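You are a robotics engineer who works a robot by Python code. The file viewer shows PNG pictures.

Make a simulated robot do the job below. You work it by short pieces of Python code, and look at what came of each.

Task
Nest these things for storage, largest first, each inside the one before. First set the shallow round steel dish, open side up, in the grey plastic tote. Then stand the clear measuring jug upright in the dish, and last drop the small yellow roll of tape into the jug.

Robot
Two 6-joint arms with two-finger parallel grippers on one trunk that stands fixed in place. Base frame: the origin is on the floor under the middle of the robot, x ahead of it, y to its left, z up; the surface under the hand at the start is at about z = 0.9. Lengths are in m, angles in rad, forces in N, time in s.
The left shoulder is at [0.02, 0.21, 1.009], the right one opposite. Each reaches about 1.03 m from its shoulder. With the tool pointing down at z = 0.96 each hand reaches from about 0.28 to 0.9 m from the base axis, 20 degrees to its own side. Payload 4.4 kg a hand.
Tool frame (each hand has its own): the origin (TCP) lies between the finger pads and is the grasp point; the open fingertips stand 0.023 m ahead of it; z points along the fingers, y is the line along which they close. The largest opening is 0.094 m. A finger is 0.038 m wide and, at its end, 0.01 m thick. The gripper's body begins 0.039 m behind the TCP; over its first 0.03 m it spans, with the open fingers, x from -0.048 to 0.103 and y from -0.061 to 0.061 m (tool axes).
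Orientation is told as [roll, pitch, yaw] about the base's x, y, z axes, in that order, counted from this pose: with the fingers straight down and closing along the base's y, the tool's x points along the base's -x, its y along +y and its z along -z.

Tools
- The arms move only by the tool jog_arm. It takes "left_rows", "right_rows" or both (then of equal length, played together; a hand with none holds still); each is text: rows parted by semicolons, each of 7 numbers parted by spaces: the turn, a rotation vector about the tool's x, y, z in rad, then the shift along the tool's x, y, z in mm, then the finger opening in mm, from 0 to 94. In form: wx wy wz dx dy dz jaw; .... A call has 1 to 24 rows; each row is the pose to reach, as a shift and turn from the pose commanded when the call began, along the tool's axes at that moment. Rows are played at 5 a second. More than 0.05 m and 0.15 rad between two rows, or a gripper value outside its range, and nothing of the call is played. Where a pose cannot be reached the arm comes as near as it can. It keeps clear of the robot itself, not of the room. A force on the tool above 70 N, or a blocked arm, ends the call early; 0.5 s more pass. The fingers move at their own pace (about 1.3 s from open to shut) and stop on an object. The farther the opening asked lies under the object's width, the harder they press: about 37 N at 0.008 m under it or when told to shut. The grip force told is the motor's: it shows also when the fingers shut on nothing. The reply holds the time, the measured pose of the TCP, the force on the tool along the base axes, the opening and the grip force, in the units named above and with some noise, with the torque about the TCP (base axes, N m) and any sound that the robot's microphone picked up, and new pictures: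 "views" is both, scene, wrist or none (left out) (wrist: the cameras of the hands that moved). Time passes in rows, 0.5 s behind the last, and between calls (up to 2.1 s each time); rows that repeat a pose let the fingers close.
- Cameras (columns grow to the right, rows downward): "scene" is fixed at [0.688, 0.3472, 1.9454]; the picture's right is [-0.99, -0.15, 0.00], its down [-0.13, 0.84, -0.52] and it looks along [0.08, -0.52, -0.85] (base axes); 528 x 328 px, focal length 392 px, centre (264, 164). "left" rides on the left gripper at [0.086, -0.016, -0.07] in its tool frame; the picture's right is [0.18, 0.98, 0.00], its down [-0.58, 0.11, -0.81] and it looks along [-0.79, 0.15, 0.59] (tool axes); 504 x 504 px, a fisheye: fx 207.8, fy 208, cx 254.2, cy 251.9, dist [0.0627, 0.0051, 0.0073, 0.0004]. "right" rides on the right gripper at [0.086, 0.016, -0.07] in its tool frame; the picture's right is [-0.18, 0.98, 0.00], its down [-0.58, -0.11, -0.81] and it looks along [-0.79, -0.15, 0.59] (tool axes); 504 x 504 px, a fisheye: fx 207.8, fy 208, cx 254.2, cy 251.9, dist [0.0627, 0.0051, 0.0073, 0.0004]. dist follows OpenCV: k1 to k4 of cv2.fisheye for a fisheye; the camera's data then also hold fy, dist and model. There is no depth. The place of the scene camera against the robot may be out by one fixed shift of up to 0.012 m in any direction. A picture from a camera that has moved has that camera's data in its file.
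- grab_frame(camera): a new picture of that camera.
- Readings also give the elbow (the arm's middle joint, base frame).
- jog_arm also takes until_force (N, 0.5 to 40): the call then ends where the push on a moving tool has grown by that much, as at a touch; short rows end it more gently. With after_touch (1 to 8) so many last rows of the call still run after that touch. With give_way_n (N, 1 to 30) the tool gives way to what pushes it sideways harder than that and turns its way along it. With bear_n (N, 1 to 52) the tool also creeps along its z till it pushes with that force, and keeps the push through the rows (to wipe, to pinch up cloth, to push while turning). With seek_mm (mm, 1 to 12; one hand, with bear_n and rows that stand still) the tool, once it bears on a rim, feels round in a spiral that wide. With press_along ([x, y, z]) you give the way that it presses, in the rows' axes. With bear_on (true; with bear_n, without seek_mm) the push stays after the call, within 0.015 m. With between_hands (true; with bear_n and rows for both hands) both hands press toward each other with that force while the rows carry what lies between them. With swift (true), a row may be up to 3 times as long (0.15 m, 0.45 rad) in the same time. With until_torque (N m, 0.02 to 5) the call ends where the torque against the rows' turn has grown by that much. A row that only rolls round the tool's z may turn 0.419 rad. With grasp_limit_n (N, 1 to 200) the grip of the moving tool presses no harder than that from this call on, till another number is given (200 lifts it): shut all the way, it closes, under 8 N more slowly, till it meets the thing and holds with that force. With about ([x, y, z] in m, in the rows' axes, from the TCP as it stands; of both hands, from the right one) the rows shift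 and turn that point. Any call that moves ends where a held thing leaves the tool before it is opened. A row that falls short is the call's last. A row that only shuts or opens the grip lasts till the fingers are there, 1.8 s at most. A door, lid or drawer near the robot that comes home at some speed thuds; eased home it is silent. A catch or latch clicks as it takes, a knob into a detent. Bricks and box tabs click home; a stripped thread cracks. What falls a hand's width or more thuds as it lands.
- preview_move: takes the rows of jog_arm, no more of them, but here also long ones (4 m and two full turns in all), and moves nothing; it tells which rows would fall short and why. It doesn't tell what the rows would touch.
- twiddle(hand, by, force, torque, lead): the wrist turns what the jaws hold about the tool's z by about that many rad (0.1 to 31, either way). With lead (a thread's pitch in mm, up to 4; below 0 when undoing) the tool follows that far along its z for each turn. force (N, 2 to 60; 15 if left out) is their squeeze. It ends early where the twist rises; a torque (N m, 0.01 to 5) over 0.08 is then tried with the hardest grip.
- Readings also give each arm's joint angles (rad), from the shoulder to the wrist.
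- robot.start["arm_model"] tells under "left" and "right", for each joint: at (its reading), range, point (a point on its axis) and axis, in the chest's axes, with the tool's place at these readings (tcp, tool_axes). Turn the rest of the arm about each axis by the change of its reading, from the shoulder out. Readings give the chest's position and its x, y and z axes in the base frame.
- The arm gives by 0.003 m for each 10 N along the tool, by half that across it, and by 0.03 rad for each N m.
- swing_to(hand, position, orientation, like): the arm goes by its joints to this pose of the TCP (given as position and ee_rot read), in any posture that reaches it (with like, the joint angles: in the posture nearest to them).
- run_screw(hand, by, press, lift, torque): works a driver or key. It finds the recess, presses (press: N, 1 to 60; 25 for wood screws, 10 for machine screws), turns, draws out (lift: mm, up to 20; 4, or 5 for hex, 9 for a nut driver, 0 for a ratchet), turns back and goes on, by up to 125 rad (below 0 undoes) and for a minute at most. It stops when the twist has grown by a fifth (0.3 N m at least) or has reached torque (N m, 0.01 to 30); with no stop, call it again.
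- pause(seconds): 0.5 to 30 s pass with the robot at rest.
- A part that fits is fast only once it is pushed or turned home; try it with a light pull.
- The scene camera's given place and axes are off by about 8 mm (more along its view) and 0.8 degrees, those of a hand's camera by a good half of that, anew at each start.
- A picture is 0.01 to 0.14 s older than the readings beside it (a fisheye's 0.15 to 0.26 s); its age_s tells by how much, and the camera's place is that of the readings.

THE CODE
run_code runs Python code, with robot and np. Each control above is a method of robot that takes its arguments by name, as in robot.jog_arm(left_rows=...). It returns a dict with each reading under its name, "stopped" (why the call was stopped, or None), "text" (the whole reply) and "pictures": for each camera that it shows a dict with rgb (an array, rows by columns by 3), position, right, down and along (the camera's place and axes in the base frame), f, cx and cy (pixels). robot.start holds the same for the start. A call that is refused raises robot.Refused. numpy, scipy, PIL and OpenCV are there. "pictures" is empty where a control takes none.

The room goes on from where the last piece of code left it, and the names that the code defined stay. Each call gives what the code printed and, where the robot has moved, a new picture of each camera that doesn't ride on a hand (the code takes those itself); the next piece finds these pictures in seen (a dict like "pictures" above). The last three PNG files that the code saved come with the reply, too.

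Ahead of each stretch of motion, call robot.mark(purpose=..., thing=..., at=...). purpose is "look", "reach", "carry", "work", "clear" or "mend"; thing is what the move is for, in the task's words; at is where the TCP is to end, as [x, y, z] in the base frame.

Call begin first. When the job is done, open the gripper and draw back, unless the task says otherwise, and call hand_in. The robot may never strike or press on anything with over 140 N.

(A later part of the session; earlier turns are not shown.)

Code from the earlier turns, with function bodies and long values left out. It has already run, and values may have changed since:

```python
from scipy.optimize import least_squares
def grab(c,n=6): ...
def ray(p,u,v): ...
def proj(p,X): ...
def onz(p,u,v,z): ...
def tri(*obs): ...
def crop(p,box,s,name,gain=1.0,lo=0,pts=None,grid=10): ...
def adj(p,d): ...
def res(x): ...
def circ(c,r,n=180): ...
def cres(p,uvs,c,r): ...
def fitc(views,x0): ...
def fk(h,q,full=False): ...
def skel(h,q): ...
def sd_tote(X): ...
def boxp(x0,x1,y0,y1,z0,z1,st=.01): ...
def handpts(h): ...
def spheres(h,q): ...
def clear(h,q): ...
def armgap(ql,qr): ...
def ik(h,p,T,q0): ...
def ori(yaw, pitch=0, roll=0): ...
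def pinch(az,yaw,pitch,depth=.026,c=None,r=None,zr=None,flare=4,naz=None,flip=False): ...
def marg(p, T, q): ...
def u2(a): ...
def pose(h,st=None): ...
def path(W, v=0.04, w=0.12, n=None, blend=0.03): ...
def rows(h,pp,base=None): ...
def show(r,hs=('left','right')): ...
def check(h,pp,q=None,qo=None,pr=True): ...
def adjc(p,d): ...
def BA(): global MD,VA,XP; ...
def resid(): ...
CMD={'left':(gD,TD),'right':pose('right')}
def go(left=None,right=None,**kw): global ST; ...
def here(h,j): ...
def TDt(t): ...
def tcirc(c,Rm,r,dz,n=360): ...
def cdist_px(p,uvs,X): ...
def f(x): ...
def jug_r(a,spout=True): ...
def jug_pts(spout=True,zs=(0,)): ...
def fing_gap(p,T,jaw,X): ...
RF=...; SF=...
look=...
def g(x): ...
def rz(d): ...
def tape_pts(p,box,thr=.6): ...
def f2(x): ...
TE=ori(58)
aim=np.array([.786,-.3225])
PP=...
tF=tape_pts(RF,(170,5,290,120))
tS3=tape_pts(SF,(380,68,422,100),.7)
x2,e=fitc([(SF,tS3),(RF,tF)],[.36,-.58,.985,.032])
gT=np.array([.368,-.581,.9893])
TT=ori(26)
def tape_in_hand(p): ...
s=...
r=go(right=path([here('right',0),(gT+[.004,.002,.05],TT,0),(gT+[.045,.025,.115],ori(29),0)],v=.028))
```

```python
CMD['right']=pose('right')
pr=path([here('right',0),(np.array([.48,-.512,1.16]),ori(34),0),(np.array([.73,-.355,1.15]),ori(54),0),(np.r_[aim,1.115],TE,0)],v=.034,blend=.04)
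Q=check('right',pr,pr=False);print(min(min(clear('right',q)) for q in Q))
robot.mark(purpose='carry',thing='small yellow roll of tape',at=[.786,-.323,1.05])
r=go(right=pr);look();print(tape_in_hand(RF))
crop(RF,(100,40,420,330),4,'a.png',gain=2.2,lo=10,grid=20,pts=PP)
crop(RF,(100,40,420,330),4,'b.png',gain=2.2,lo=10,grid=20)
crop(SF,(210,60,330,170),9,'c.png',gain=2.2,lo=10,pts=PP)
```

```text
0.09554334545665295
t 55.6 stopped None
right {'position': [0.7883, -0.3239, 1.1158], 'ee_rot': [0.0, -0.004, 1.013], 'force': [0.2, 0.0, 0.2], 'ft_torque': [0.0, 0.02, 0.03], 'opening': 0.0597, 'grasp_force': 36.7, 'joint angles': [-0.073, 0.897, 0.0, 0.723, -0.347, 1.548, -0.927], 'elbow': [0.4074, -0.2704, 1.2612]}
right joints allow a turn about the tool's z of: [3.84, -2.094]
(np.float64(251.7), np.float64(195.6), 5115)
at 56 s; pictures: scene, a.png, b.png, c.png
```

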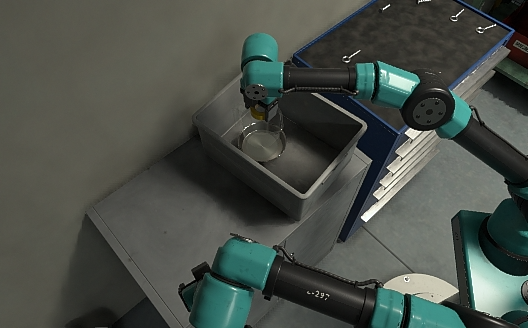

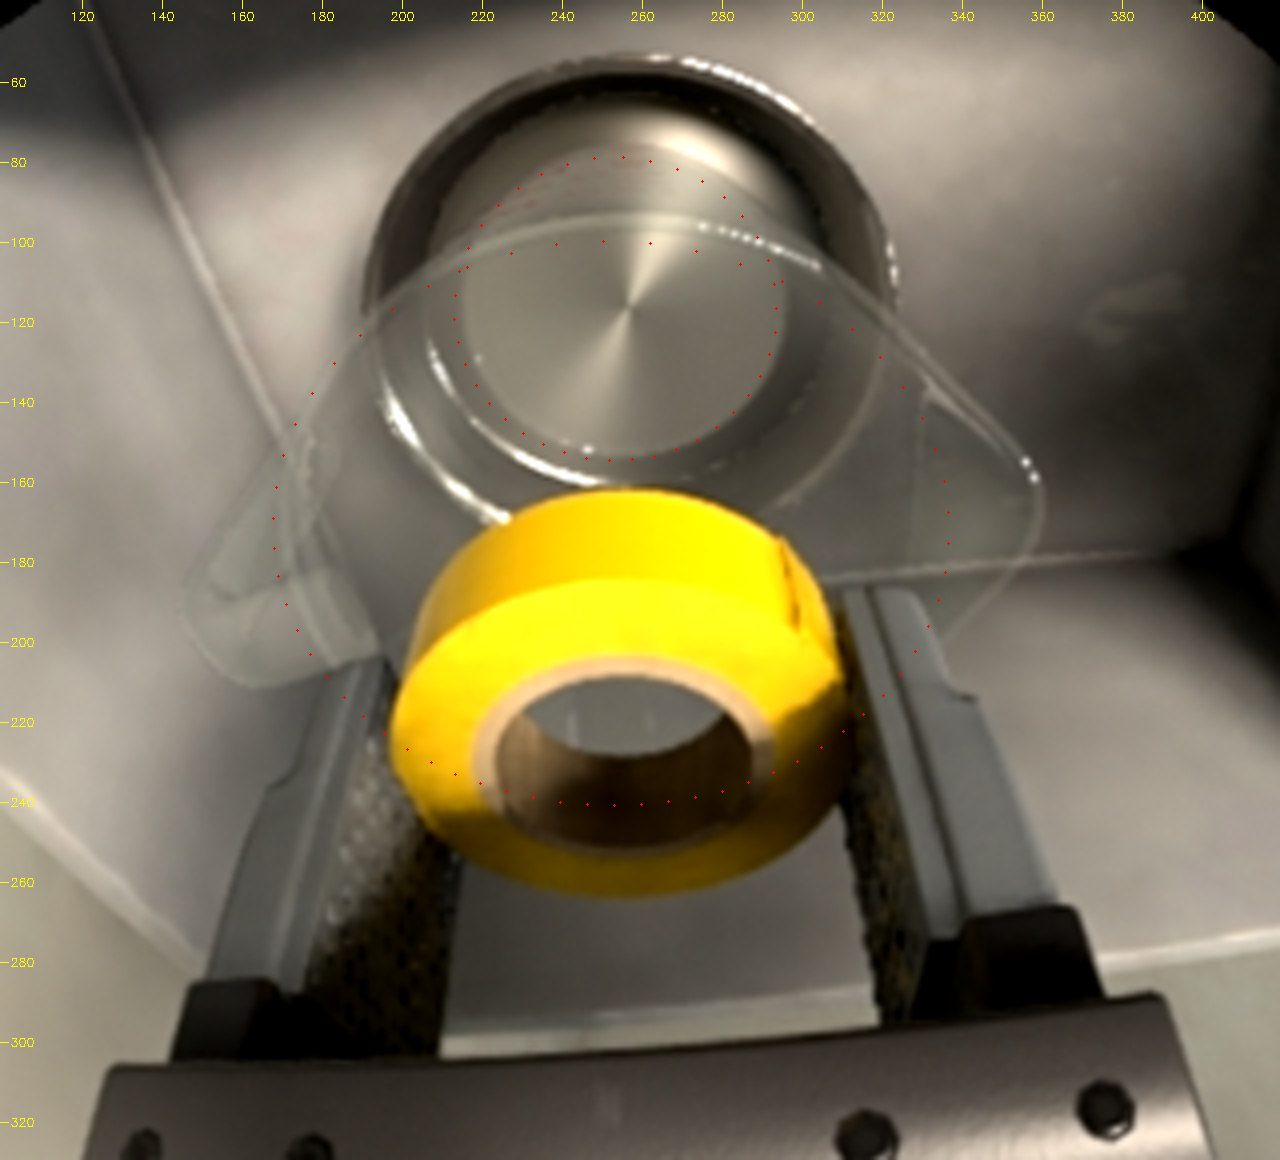

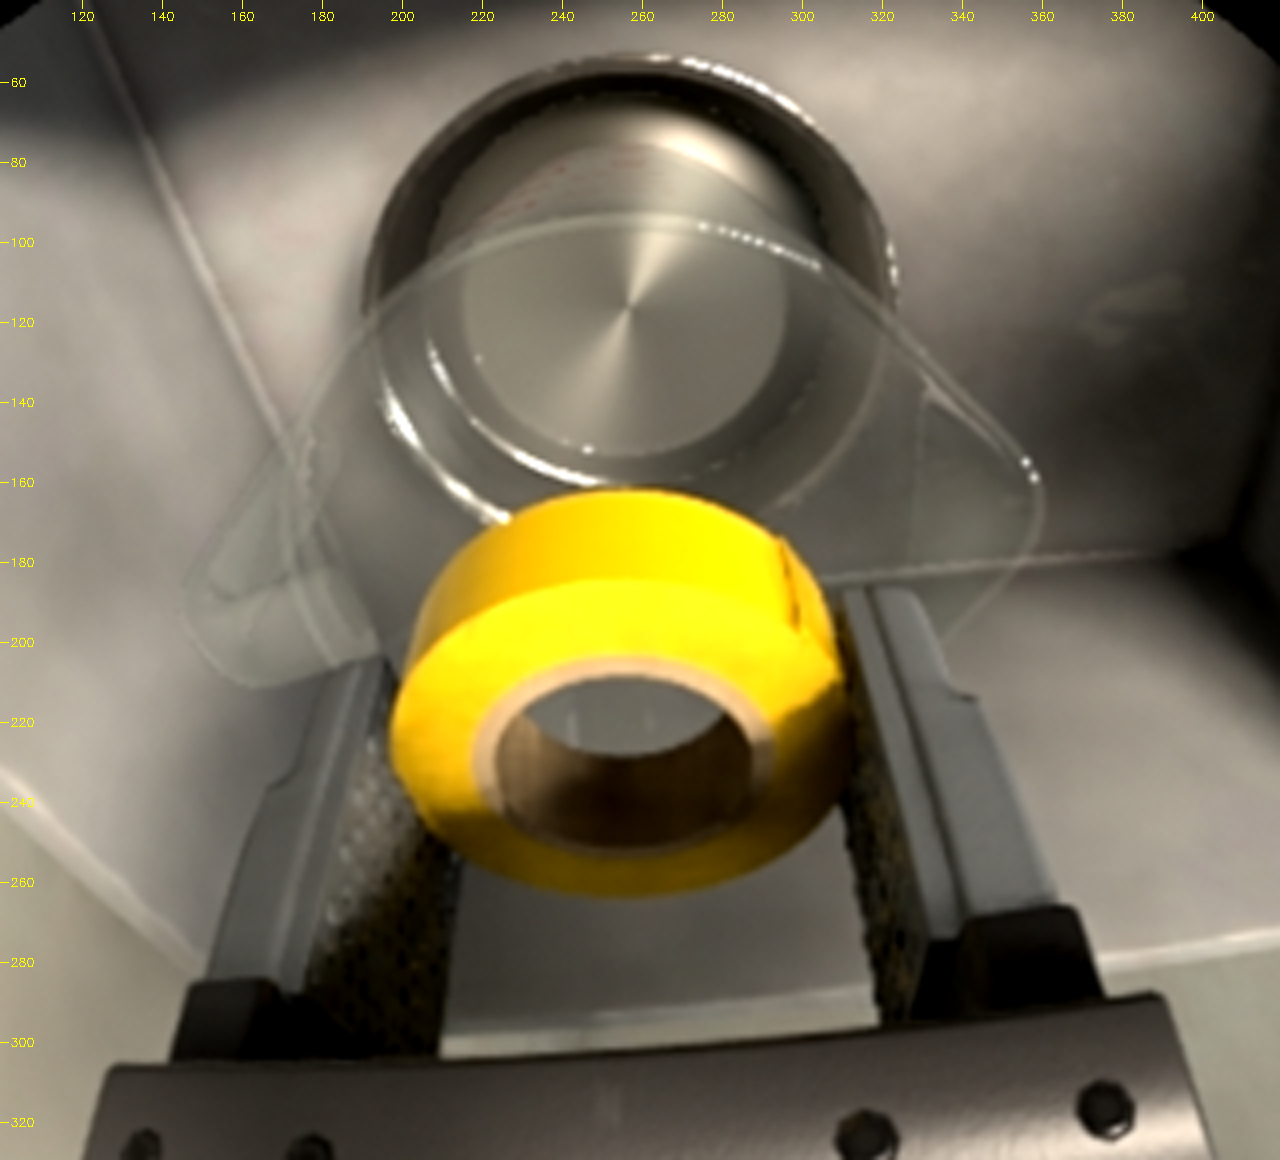

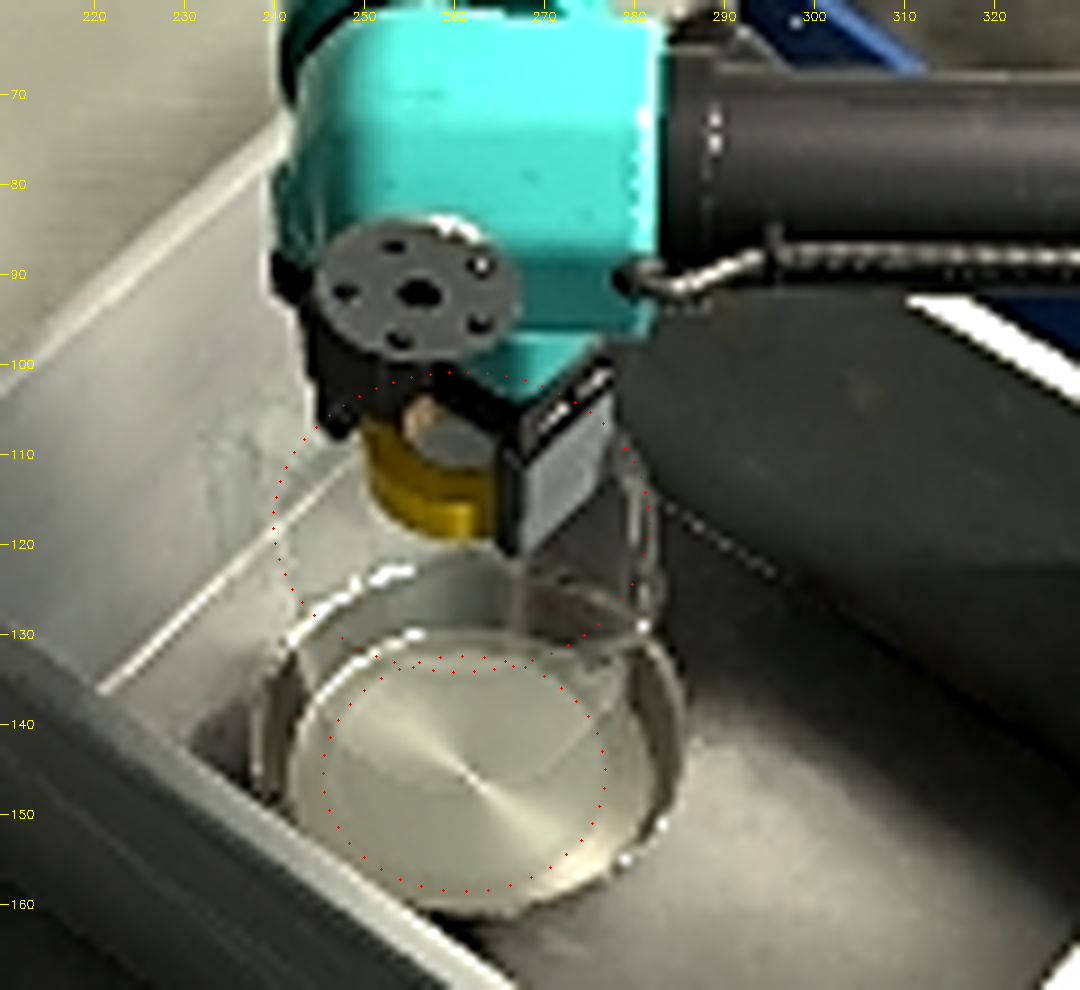

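```python
CMD['right']=pose('right');pE=np.array([.7845,-.324,1.043])
robot.mark(purpose='carry',thing='small yellow roll of tape',at=pE.tolist())
r=go(right=path([here('right',0),(pE+[0,0,.04],TE,0),(pE,TE,0)],v=.016))
if not r['stopped'] and np.linalg.norm(r['right_force'])<3:
    pZ=np.array([.62,-.37,1.27])
    robot.mark(purpose='clear',thing='small yellow roll of tape',at=pZ.tolist())
    r=go(right=[(pE,TE,68)]+path([(pE,TE,68),(pE+[0,0,.085],TE,68),(pZ,ori(35),68)],v=.032))
look()
crop(RF,(0,0,504,504),2,'a.png',gain=1.6,grid=20)
crop(SF,(185,50,380,230),6,'c.png',gain=1.8,pts=PP)
```

```text
t 57.3 stopped None
right {'position': [0.7837, -0.3244, 1.0432], 'ee_rot': [0.0, -0.004, 1.013], 'force': [-1.1, 0.2, -1.1], 'ft_torque': [0.01, 0.02, 0.0], 'opening': 0.0597, 'grasp_force': 36.7, 'joint angles': [-0.04, 0.88, 0.0, 0.944, -0.356, 1.346, -0.887], 'elbow': [0.4051, -0.2855, 1.2635]}
right joints allow a turn about the tool's z of: [3.84, -2.094]
t 60.6 stopped None
right {'position': [0.6202, -0.3684, 1.2683], 'ee_rot': [-0.003, 0.003, 0.612], 'force': [-0.9, -0.3, 0.5], 'ft_torque': [-0.01, 0.0, 0.0], 'opening': 0.0678, 'grasp_force': 0.1, 'joint angles': [-0.113, 0.41, 0.0, 1.197, -0.351, 1.574, -0.494], 'elbow': [0.2416, -0.3269, 1.4039]}
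right joints allow a turn about the tool's z of: [3.491, -2.443]
heard: thud
at 61 s; pictures: scene, a.png, c.png
```

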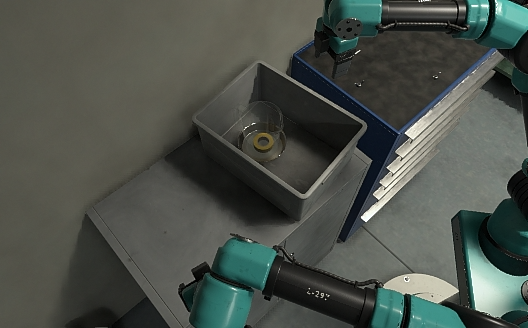

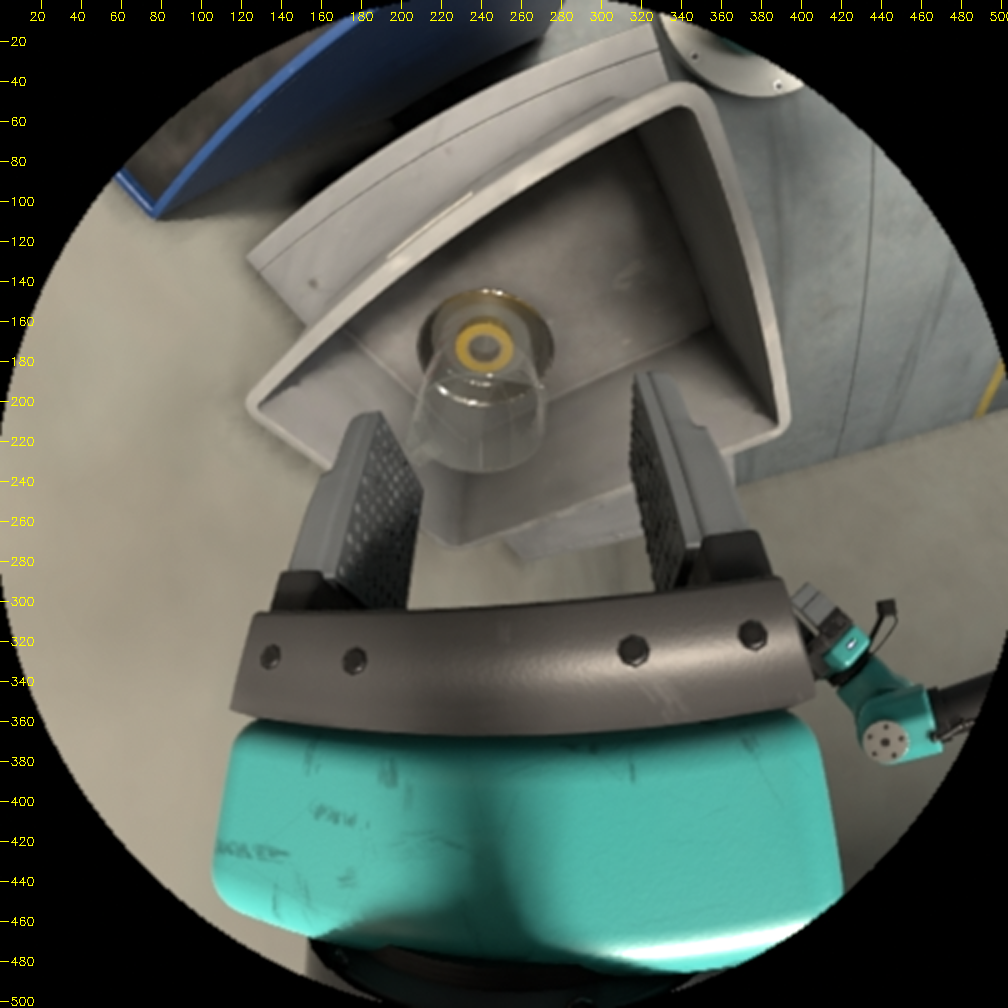

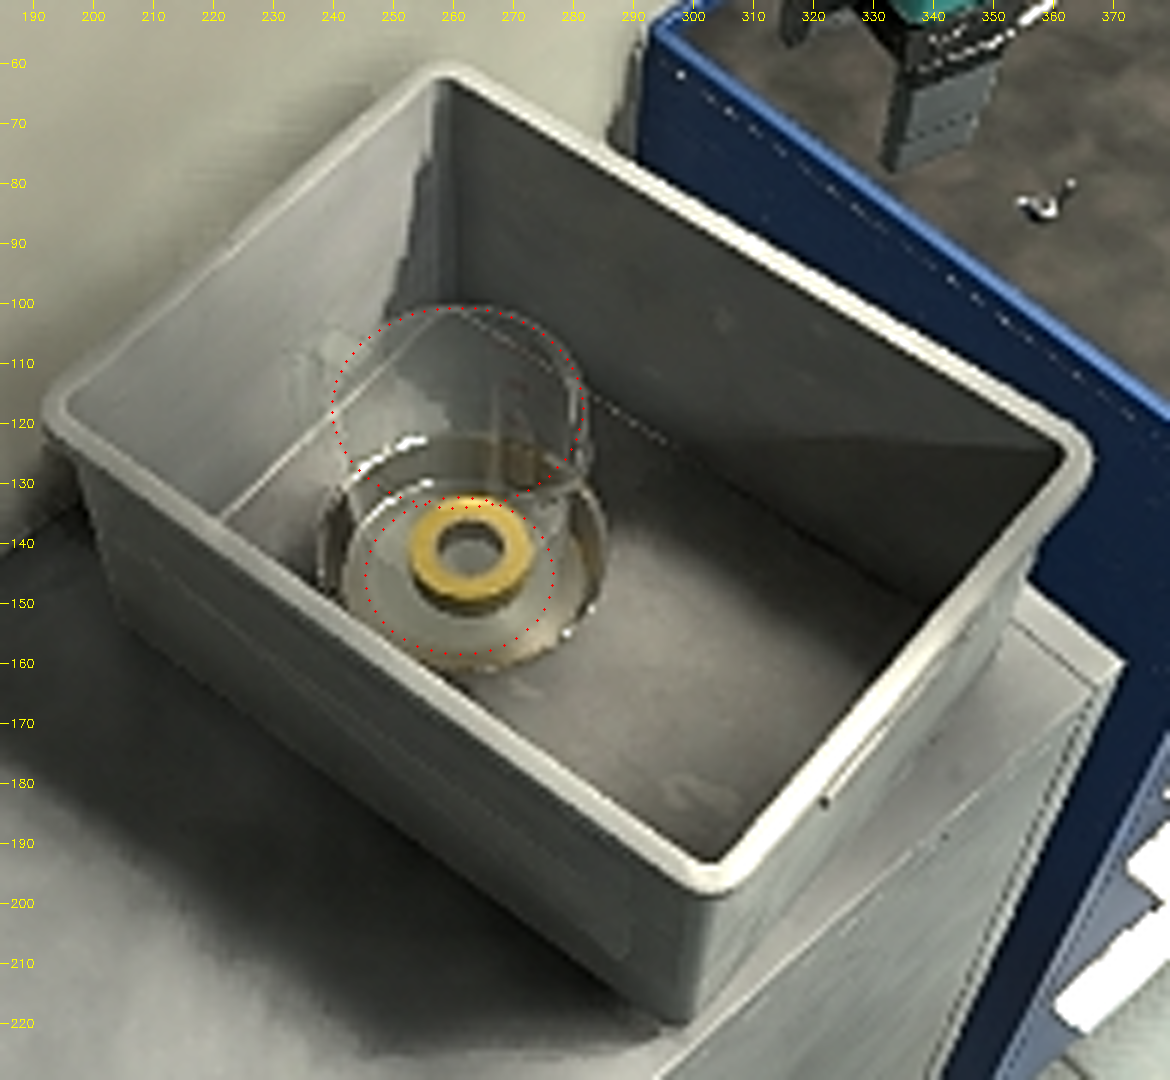

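Request:
hand_in()

```text
Handed in.
```

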